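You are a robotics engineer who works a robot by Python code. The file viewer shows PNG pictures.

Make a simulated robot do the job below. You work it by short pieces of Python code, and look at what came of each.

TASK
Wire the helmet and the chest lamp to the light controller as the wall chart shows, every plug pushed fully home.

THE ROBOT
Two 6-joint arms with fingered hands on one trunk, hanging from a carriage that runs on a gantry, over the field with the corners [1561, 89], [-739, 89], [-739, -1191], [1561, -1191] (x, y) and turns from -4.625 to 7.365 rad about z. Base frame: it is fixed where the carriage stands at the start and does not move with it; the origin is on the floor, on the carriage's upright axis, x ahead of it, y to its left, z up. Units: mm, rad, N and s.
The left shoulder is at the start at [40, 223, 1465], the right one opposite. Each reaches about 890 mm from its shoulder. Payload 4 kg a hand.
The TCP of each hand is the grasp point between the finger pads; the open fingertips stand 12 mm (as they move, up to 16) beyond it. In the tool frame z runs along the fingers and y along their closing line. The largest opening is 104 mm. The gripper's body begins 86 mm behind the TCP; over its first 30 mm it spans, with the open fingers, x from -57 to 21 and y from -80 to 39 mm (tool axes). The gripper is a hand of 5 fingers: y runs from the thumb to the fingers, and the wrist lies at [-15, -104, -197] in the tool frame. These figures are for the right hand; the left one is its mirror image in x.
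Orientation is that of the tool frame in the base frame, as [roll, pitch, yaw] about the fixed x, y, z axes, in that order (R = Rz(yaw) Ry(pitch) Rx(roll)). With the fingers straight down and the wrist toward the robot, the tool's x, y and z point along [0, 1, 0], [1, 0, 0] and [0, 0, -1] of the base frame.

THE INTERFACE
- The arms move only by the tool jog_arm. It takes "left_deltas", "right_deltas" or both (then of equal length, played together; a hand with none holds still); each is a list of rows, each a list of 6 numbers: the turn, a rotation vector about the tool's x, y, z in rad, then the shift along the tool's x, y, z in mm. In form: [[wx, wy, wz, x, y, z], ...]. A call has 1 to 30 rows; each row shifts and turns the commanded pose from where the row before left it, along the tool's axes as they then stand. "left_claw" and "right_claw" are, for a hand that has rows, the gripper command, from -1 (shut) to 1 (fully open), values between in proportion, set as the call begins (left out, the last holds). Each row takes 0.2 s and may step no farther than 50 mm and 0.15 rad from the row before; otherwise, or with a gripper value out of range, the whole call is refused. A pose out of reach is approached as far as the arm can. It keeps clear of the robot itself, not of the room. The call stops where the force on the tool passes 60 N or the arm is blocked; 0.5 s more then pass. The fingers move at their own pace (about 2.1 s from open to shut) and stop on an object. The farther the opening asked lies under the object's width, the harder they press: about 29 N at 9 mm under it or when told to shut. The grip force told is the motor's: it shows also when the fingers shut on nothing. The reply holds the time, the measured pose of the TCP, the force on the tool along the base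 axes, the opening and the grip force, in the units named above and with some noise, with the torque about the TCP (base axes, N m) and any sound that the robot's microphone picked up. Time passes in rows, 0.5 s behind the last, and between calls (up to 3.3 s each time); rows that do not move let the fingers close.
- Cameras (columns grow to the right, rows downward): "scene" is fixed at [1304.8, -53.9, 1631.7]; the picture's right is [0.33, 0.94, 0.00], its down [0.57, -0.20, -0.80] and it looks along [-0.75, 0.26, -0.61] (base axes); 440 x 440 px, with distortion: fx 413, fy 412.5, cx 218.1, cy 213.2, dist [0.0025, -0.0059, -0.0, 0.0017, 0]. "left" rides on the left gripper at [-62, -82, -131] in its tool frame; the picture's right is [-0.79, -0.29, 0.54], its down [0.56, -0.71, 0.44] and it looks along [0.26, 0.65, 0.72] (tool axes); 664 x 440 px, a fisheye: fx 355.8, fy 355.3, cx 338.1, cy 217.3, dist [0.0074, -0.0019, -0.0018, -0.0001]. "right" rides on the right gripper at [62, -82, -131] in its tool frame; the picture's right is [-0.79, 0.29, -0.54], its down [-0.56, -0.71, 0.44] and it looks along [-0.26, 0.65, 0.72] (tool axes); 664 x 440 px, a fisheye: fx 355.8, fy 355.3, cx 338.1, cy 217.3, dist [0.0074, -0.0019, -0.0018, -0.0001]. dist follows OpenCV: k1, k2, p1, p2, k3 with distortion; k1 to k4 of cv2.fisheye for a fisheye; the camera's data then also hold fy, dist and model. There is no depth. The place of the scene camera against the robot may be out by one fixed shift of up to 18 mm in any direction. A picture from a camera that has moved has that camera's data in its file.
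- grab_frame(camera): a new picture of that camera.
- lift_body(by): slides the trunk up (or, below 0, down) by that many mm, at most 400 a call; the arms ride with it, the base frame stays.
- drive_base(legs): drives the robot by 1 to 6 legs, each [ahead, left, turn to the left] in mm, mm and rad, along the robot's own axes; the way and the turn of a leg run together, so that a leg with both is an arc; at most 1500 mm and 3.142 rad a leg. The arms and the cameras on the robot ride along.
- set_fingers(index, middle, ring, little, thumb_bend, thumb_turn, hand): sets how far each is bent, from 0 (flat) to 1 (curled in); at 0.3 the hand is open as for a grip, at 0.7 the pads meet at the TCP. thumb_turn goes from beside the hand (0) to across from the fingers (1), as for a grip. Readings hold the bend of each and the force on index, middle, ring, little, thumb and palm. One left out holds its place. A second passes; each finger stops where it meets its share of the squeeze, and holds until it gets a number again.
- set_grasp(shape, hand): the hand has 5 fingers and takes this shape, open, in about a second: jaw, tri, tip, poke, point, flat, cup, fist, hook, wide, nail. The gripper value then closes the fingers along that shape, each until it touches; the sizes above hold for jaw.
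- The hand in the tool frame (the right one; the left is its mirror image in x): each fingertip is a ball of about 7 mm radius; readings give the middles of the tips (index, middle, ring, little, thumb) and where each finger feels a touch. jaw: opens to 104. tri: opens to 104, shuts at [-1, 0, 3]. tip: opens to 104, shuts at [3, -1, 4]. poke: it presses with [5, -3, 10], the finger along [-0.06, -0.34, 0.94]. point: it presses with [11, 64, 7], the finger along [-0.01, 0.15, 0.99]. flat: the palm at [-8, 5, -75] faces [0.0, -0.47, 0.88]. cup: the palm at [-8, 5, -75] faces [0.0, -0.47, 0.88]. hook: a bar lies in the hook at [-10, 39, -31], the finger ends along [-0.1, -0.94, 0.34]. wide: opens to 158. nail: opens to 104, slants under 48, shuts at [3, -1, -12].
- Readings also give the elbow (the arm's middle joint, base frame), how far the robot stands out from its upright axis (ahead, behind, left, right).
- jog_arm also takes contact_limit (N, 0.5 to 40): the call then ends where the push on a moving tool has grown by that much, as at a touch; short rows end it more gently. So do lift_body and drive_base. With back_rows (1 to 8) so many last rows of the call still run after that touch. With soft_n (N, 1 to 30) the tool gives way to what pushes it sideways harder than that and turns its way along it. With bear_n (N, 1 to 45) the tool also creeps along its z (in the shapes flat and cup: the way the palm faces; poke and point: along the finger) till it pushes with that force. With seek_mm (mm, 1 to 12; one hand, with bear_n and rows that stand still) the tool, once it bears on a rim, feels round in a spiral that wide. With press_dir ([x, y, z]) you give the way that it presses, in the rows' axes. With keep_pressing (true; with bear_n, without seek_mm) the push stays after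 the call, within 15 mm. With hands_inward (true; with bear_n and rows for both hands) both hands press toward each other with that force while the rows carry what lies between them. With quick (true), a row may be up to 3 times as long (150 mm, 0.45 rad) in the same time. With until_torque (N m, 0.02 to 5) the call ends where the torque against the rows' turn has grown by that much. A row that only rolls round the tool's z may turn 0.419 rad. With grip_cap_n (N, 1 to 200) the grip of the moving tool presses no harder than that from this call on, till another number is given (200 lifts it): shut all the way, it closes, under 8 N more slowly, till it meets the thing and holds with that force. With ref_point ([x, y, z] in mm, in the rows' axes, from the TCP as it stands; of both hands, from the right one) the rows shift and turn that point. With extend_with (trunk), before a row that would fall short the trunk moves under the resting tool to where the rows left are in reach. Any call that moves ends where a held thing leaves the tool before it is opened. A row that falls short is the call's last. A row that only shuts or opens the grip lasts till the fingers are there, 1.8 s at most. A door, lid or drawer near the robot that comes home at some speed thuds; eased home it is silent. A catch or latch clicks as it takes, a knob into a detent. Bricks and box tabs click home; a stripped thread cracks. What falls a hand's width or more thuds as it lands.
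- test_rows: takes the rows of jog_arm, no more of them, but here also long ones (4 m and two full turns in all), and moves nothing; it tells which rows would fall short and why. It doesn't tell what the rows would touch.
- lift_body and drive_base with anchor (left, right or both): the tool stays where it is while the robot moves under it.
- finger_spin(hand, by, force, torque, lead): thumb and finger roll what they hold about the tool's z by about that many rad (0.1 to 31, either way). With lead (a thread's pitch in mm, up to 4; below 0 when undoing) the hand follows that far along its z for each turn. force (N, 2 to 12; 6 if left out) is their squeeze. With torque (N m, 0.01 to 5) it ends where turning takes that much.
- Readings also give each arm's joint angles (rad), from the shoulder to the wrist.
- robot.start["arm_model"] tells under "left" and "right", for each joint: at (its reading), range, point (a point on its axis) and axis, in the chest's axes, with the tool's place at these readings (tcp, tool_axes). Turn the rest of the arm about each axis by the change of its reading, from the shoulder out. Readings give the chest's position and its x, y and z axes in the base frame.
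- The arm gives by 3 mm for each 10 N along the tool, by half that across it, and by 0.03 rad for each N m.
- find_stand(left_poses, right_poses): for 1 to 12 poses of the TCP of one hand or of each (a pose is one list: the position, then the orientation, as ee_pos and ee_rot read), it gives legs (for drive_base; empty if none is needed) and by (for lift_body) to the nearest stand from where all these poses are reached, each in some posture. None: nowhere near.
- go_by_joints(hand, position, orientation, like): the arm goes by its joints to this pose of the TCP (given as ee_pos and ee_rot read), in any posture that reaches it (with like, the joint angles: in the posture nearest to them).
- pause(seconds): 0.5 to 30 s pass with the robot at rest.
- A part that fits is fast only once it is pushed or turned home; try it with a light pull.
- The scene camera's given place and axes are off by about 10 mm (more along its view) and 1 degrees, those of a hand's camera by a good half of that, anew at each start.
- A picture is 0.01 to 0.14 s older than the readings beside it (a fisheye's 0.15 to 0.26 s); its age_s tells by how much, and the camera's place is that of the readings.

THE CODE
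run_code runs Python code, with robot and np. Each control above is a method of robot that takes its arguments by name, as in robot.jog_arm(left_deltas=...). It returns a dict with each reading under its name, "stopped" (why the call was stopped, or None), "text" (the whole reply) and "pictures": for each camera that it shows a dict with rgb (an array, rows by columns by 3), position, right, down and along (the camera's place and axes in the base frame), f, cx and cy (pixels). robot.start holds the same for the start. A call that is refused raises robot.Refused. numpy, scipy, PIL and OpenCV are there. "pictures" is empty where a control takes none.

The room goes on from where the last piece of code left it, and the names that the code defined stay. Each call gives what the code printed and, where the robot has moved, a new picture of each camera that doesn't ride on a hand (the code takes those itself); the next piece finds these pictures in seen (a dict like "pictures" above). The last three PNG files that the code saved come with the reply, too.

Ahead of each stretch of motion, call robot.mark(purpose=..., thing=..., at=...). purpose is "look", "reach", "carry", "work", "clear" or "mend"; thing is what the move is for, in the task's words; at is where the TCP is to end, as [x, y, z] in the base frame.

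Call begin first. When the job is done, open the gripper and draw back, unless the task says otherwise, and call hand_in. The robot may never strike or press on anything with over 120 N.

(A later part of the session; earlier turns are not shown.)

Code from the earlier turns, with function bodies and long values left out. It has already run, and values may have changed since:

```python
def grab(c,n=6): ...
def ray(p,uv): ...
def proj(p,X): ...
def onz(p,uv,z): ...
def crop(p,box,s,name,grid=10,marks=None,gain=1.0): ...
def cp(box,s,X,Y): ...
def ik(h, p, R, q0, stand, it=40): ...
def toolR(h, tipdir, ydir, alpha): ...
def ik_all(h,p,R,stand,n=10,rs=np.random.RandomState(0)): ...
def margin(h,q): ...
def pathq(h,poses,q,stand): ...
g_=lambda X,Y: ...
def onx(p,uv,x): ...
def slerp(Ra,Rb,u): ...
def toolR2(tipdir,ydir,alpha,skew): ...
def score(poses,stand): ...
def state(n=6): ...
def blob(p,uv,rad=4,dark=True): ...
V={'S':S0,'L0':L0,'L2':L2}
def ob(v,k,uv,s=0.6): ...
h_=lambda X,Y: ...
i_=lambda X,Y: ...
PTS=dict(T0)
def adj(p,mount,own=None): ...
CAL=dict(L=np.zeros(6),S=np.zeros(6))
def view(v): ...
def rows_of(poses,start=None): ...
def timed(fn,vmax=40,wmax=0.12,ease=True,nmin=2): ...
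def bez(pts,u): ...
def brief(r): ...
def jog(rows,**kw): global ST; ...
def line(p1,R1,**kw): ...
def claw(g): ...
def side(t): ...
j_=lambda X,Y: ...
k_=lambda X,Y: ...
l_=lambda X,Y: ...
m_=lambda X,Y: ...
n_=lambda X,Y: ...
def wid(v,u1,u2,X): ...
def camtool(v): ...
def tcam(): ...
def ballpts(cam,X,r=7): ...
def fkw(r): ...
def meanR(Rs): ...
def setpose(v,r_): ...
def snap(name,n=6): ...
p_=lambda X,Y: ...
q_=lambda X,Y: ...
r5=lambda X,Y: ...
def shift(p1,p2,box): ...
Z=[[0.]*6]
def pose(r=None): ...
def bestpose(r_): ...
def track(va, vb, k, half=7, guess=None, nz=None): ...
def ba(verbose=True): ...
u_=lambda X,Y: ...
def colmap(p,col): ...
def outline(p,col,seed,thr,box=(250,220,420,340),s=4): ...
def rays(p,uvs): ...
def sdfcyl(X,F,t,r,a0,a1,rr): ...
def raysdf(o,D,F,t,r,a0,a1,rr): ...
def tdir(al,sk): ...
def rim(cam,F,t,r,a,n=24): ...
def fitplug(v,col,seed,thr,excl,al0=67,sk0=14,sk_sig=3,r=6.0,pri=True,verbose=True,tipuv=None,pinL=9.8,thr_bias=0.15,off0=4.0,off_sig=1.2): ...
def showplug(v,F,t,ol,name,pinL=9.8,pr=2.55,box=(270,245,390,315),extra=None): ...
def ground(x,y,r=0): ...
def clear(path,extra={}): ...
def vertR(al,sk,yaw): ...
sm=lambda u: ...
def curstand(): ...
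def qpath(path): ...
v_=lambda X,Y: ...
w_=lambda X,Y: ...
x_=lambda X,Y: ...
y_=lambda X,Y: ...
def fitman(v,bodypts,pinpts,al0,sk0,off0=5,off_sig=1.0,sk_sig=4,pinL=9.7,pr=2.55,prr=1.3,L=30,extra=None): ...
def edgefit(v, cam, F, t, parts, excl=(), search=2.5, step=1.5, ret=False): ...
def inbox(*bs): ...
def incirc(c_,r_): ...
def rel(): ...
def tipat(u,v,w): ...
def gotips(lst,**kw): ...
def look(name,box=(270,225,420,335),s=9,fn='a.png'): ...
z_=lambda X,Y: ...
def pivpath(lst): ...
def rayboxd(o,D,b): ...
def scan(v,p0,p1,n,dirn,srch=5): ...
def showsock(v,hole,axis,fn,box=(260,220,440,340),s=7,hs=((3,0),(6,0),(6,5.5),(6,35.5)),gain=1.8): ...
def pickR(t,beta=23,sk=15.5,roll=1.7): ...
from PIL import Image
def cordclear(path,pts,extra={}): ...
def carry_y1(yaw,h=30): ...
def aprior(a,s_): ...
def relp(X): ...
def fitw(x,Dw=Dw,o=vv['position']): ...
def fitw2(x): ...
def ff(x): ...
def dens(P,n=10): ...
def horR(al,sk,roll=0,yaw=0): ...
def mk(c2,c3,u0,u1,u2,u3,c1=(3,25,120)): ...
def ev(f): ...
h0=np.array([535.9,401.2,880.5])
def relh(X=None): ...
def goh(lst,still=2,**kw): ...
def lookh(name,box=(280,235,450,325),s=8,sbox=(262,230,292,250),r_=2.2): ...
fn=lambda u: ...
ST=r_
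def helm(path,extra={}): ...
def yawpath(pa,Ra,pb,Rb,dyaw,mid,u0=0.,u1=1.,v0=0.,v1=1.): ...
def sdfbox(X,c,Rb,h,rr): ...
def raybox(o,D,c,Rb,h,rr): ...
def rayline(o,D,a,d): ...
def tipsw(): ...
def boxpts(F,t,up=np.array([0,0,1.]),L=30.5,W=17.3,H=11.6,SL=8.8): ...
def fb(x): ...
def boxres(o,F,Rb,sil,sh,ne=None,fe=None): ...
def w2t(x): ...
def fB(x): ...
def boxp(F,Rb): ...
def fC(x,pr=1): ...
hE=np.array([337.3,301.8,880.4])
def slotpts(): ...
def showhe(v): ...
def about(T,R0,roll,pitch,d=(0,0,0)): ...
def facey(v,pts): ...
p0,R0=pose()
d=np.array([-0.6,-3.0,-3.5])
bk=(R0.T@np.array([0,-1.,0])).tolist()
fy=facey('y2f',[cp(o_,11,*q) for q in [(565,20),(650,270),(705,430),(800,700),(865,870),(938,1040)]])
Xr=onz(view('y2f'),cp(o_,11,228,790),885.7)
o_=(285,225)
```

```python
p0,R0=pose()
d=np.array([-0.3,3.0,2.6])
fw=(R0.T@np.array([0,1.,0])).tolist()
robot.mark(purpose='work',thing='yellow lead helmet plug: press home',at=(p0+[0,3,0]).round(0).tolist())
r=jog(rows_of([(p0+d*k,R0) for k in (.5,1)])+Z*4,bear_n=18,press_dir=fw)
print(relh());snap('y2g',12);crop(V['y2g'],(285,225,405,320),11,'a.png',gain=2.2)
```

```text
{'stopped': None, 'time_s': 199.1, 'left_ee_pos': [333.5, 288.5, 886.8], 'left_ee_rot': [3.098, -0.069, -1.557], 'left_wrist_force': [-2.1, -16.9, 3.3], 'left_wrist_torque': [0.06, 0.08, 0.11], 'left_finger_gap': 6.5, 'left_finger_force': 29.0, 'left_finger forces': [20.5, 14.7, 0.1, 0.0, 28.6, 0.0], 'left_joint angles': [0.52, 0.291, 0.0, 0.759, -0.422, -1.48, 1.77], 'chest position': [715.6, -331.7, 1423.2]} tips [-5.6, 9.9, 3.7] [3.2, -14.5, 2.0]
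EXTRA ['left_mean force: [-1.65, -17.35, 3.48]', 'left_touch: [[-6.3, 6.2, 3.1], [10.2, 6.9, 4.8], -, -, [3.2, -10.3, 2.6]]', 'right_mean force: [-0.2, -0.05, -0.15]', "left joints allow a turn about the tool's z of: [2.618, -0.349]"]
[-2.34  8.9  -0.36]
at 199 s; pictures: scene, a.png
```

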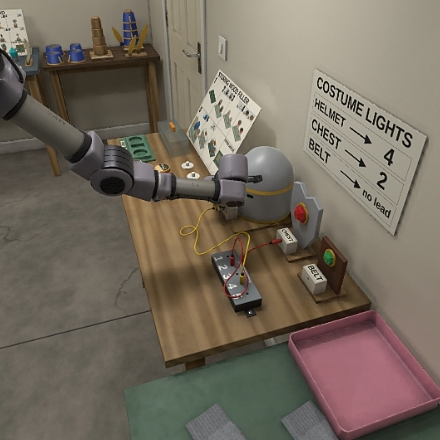

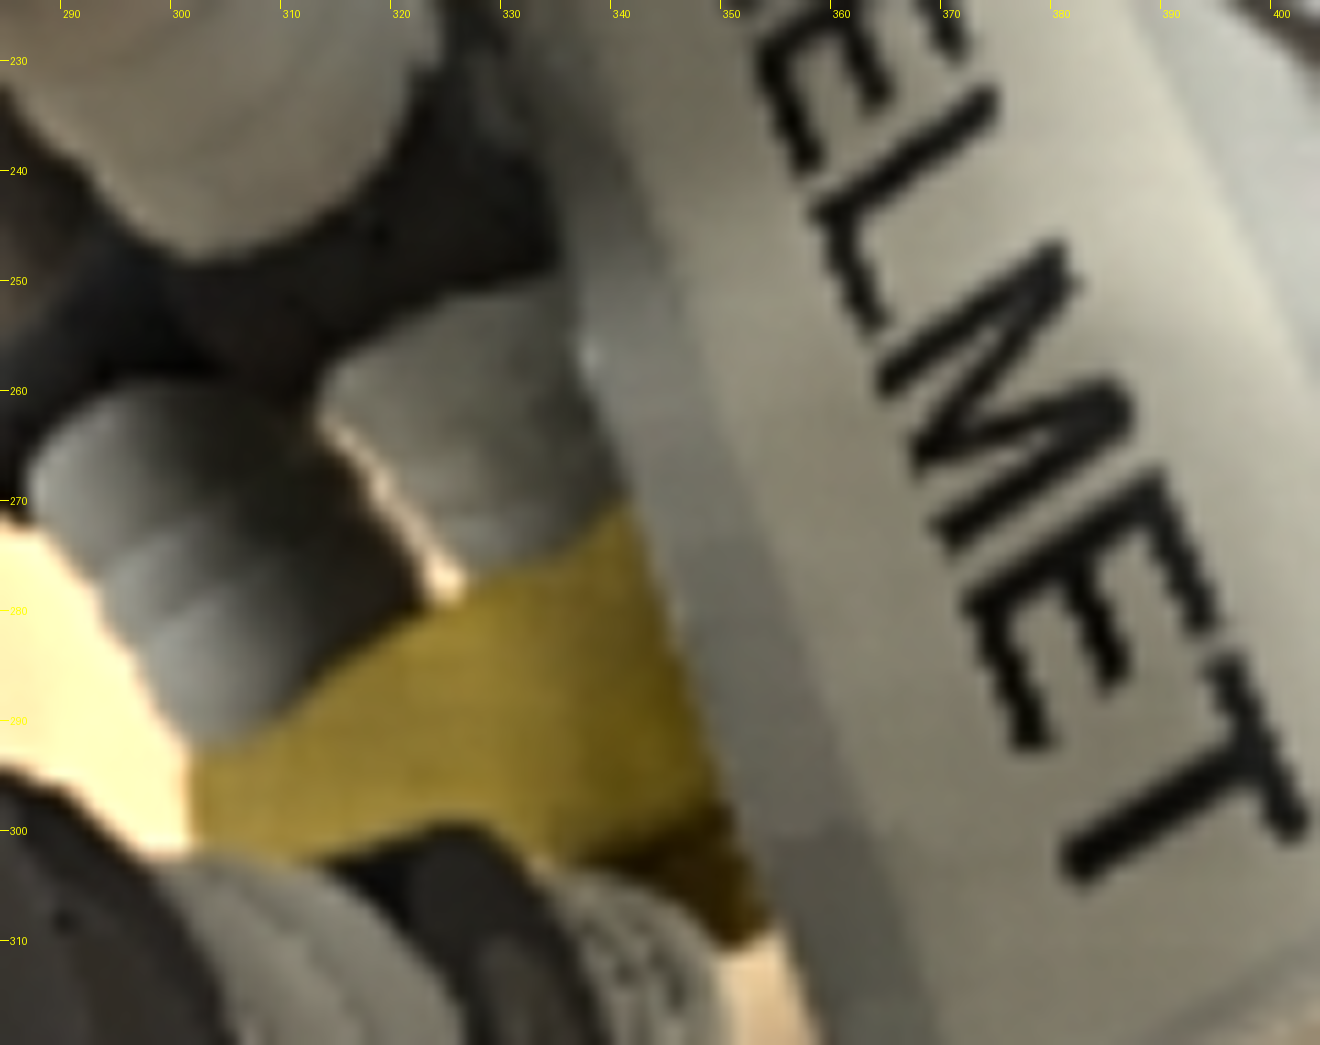

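```python
p0,R0=pose()
Rf=horR(58,0,0,-12);pf=np.array([335,150,975.])
a=p0+np.array([1.5,-9,8])
path=[(p0+[0.5,-2.5,-1],R0),(p0+[1.5,-5,-1.5],R0),(p0+[1.5,-6.5,1],R0),(a,R0)]+timed(lambda u:(bez([a,a+[0,-15,55],pf+[0,40,5],pf],u),slerp(R0,Rf,sm(np.clip((u-.15)/.85,0,1)))),vmax=26,wmax=.1)
print(len(path));qpath(path);exo={'idxT':((-11,58,3),7),'thT':((0,-60,3),7),'knuck':((-5,50,-60),14)}
print(helm(path,exo),clear(path[6:],exo))
tx=robot.test_rows(left_deltas=rows_of(path))['text'];print(tx[:150])
if tx.startswith('every'):
    robot.mark(purpose='clear',thing='yellow lead helmet plug',at=pf.tolist())
    r=jog(rows_of(path)+Z*2,left_claw=1)
    snap('fin',24)
    Image.fromarray(np.clip(V['fin']['rgb']*1.2,0,255).astype(np.uint8)).save('b.png')
    cam=view('fin');u=proj(cam,hE+[0,-12,0])[0].round().astype(int)
    hW=np.array([335.6,301.3,880.4])
    crop(V['fin'],(u[0]-45,u[1]-40,u[0]+45,u[1]+40),13,'a.png',gain=1.3)
    S14=adj(grab('scene',30),CAL['S']);crop(S14,(155,180,335,320),7,'c.png',gain=1.25)
```

```text
14
margin 0.3 sv 0.24 n 14 [-0.5   0.56  2.01 -0.34 -1.27  2.27] max dq [0.13 0.04 0.23 0.05 0.1  0.12]
{'cam': 14, 'thumbIP': 36, 'thumbB': 24, 'idxPIP': 33, 'idxDIP': 34, 'ring': 66, 'little': 74, 'littleM': 64, 'wrist': 58, 'cuff': 33, 'idxT': 44, 'thT': 51, 'knuck': 34} {'cam': (np.float64(225.9), 0), 'thumbIP': (np.float64(114.4), 0), 'thumbB': (np.float64(167.1), 0), 'idxPIP': (np.float64(125.7), 0), 'idxDIP': (np.float64(108.3), 0), 'ring': (np.float64(127.8), 0), 'little': (np.float64(138.7), 0), 'littleM': (np.float64(167.1), 7), 'wrist': (np.float64(235.9), 7), 'cuff': (np.float64(197.4), 0), 'idxT': (np.float64(93.4), 0), 'thT': (np.float64(89.6), 0), 'knuck': (np.float64(149.0), 0)}
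every row is in reach
left fingertips at the last pose, as now bent (base frame): [[329.0, 167.0, 976.0], [325.0, 154.0, 967.0], [329.0, 100.0, 1017.0
{'stopped': None, 'time_s': 202.3, 'left_ee_pos': [336.2, 159.2, 973.8], 'left_ee_rot': [3.141, 0.575, -1.786], 'left_wrist_force': [-0.5, 0.3, 0.2], 'left_wrist_torque': [-0.05, 0.0, -0.01], 'left_finger_gap': 98.9, 'left_finger_force': 0.1, 'left_finger forces': [0.1, 0.0, 0.0, 0.0, 0.0, 0.1], 'left_joint angles': [-0.49, 0.559, 0.0, 1.986, -0.347, -1.246, 2.272], 'chest position': [715.5, -329.6, 1423.2]} tips [-11.4, 58.9, 2.9] [0.3, -58.4, 1.5]
EXTRA ['left_mean force: [-0.17, -0.36, -0.01]', 'right_mean force: [0.17, 0.3, -0.46]', "left joints allow a turn about the tool's z of: [1.571, -0.873]"]
at 202 s; pictures: scene, b.png, a.png, c.png
```

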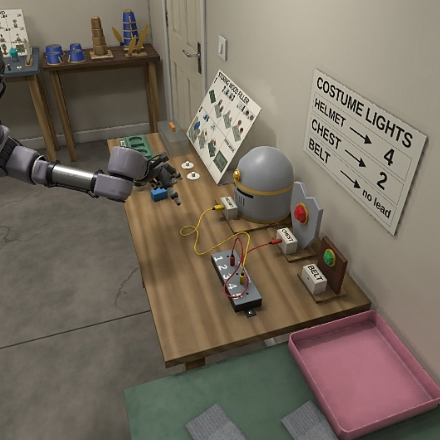

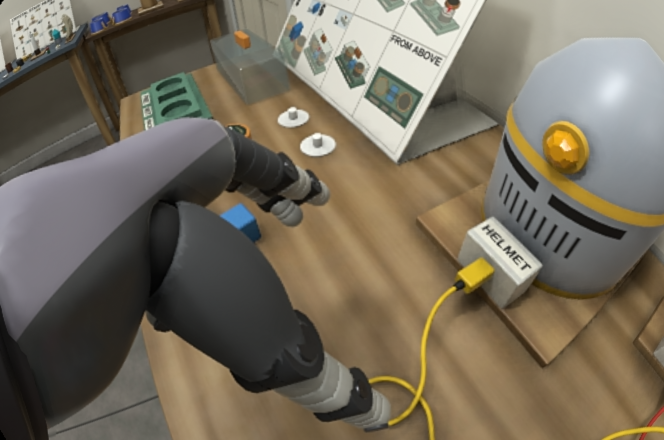

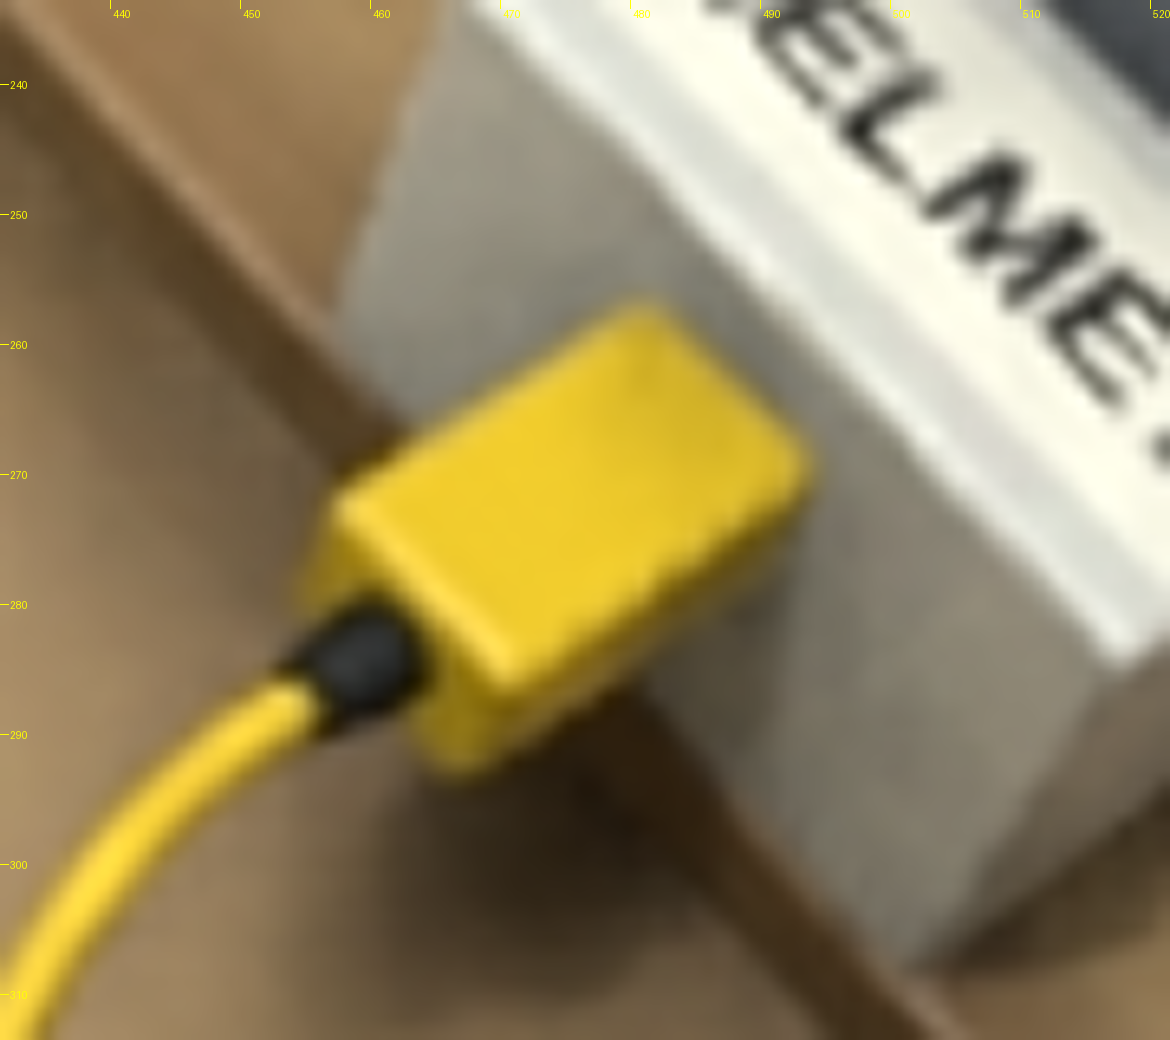

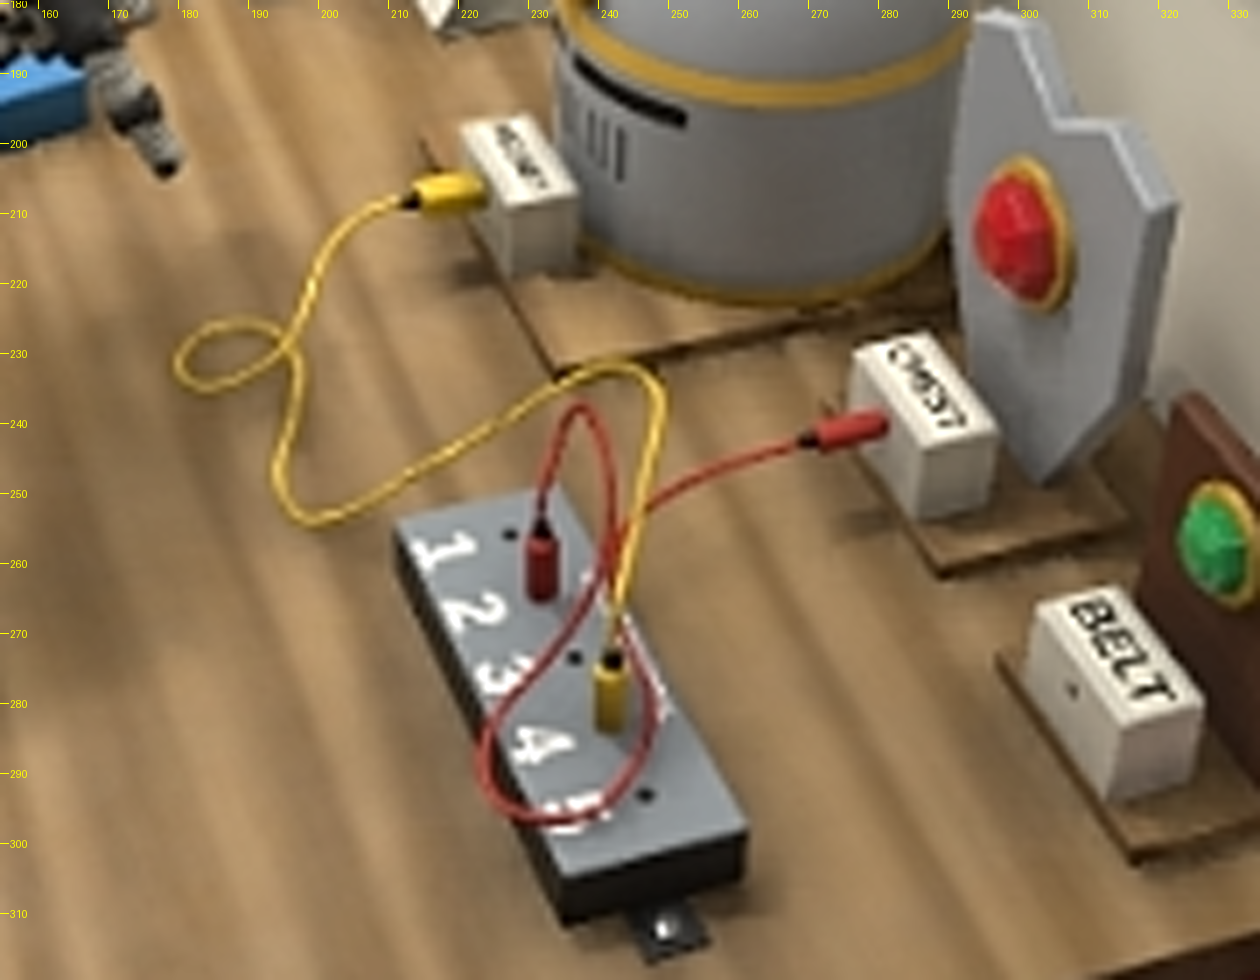

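```python
cam=view('fin');u0=(proj(cam,hE+[0,-12,0])[0].round().astype(int)-[45,40]);o_=tuple(u0)
# box top front edge and plug top edges in the last hand picture
e=np.array([onz(cam,cp(o_,13,*q),893.2) for q in [(560,85),(800,335),(1080,630)]]);print('face y',e[:,1].round(1))
fr=np.array([onz(cam,cp(o_,13,*q),885.9) for q in [(690,330),(785,425)]]);re=np.array([onz(cam,cp(o_,13,*q),885.9) for q in [(370,555),(480,665)]])
print('plug front y',fr[:,1].round(1),'rear y',re[:,1].round(1))
s2,s4=np.array(PTS['s2']),np.array(PTS['s4']);up=np.array([0,0,1.])
m=proj(S14,[s2,s2+30*up,s2+38*up,s4,s4+30*up,s4+38*up,h0,h0+[0,-30,0],h0+[0,-38,0],[335.4,301.3,880.4],[335.4,270.3,880.4],[335.4,262.3,880.4]])
crop(S14,(205,195,295,295),12,'a.png',gain=1.3,marks=m)
d=np.abs(S14['rgb']/S14['rgb'].mean()-V['S']['rgb']/V['S']['rgb'].mean()).mean(2)
Image.fromarray(np.hstack([np.clip(V['S']['rgb'],0,255),np.clip(S14['rgb'],0,255),np.repeat(np.clip(d*400,0,255)[...,None],3,2)]).astype(np.uint8)).save('b.png')
crop(S14,(305,60,435,240),5,'c.png',gain=1.0,grid=0)
```

```text
face y [301.9 301.9 302. ]
plug front y [301.4 301.7] rear y [272.1 272.8]
at 202 s; pictures: a.png, b.png, c.png
```

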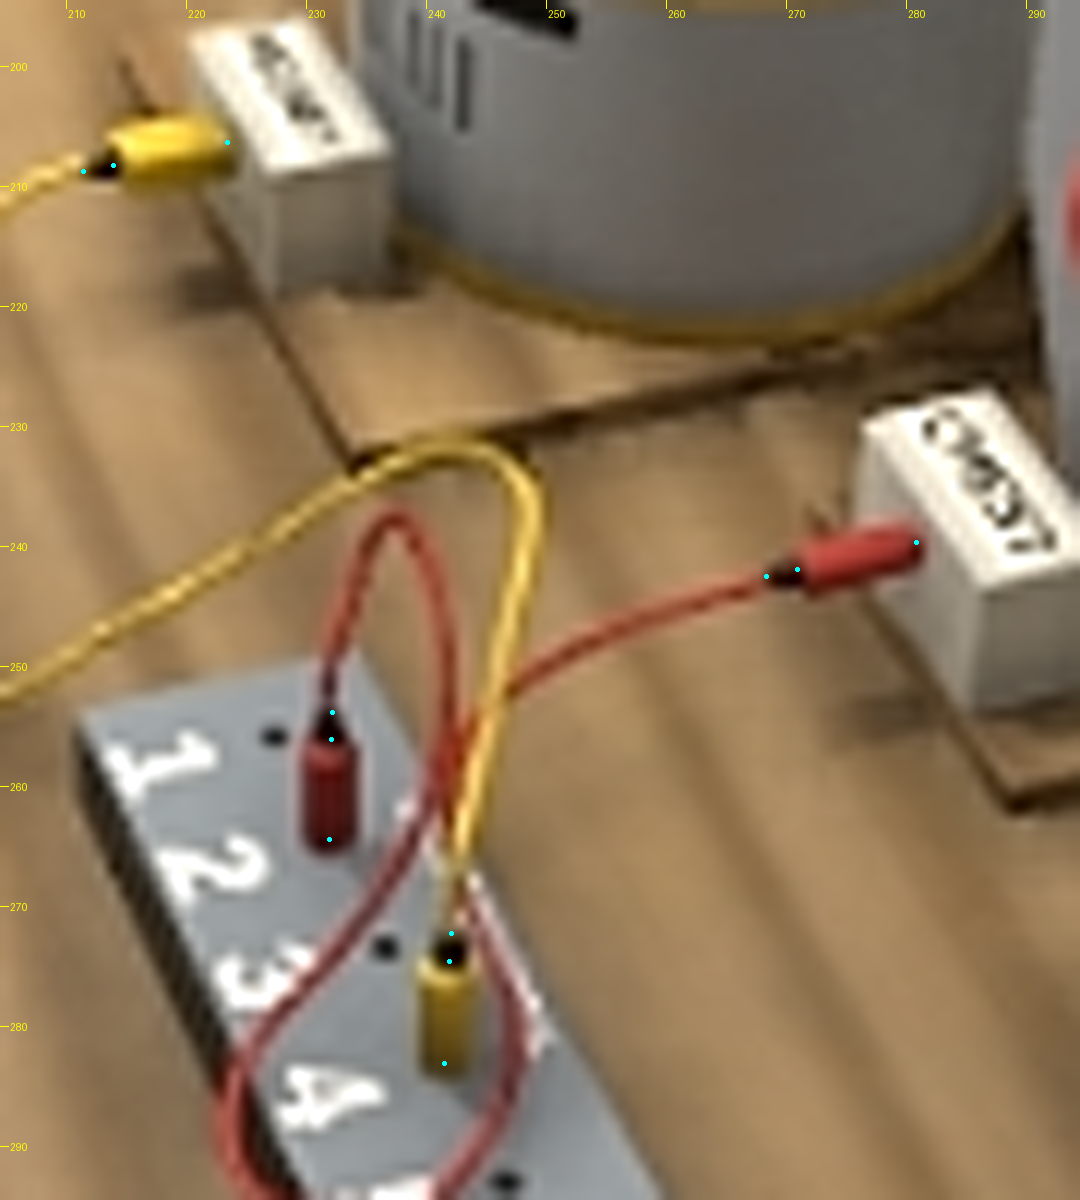

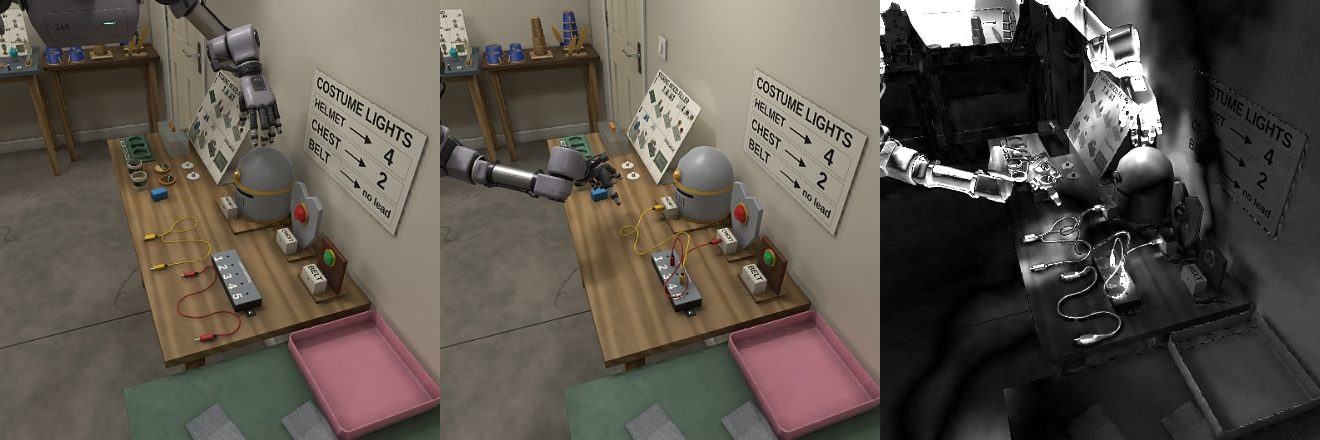

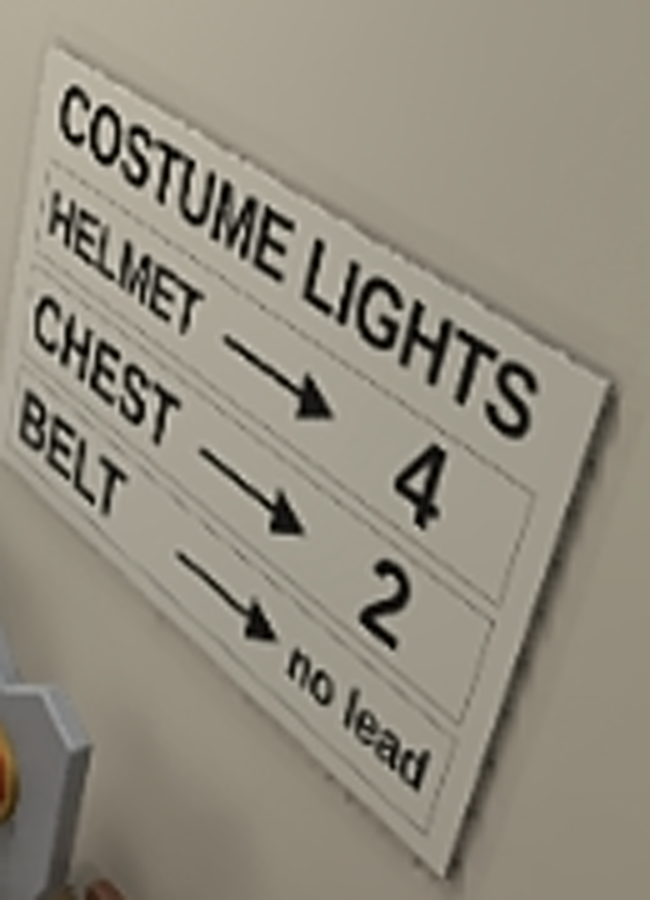

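Request:
hand_in()

```text
Handed in.
```

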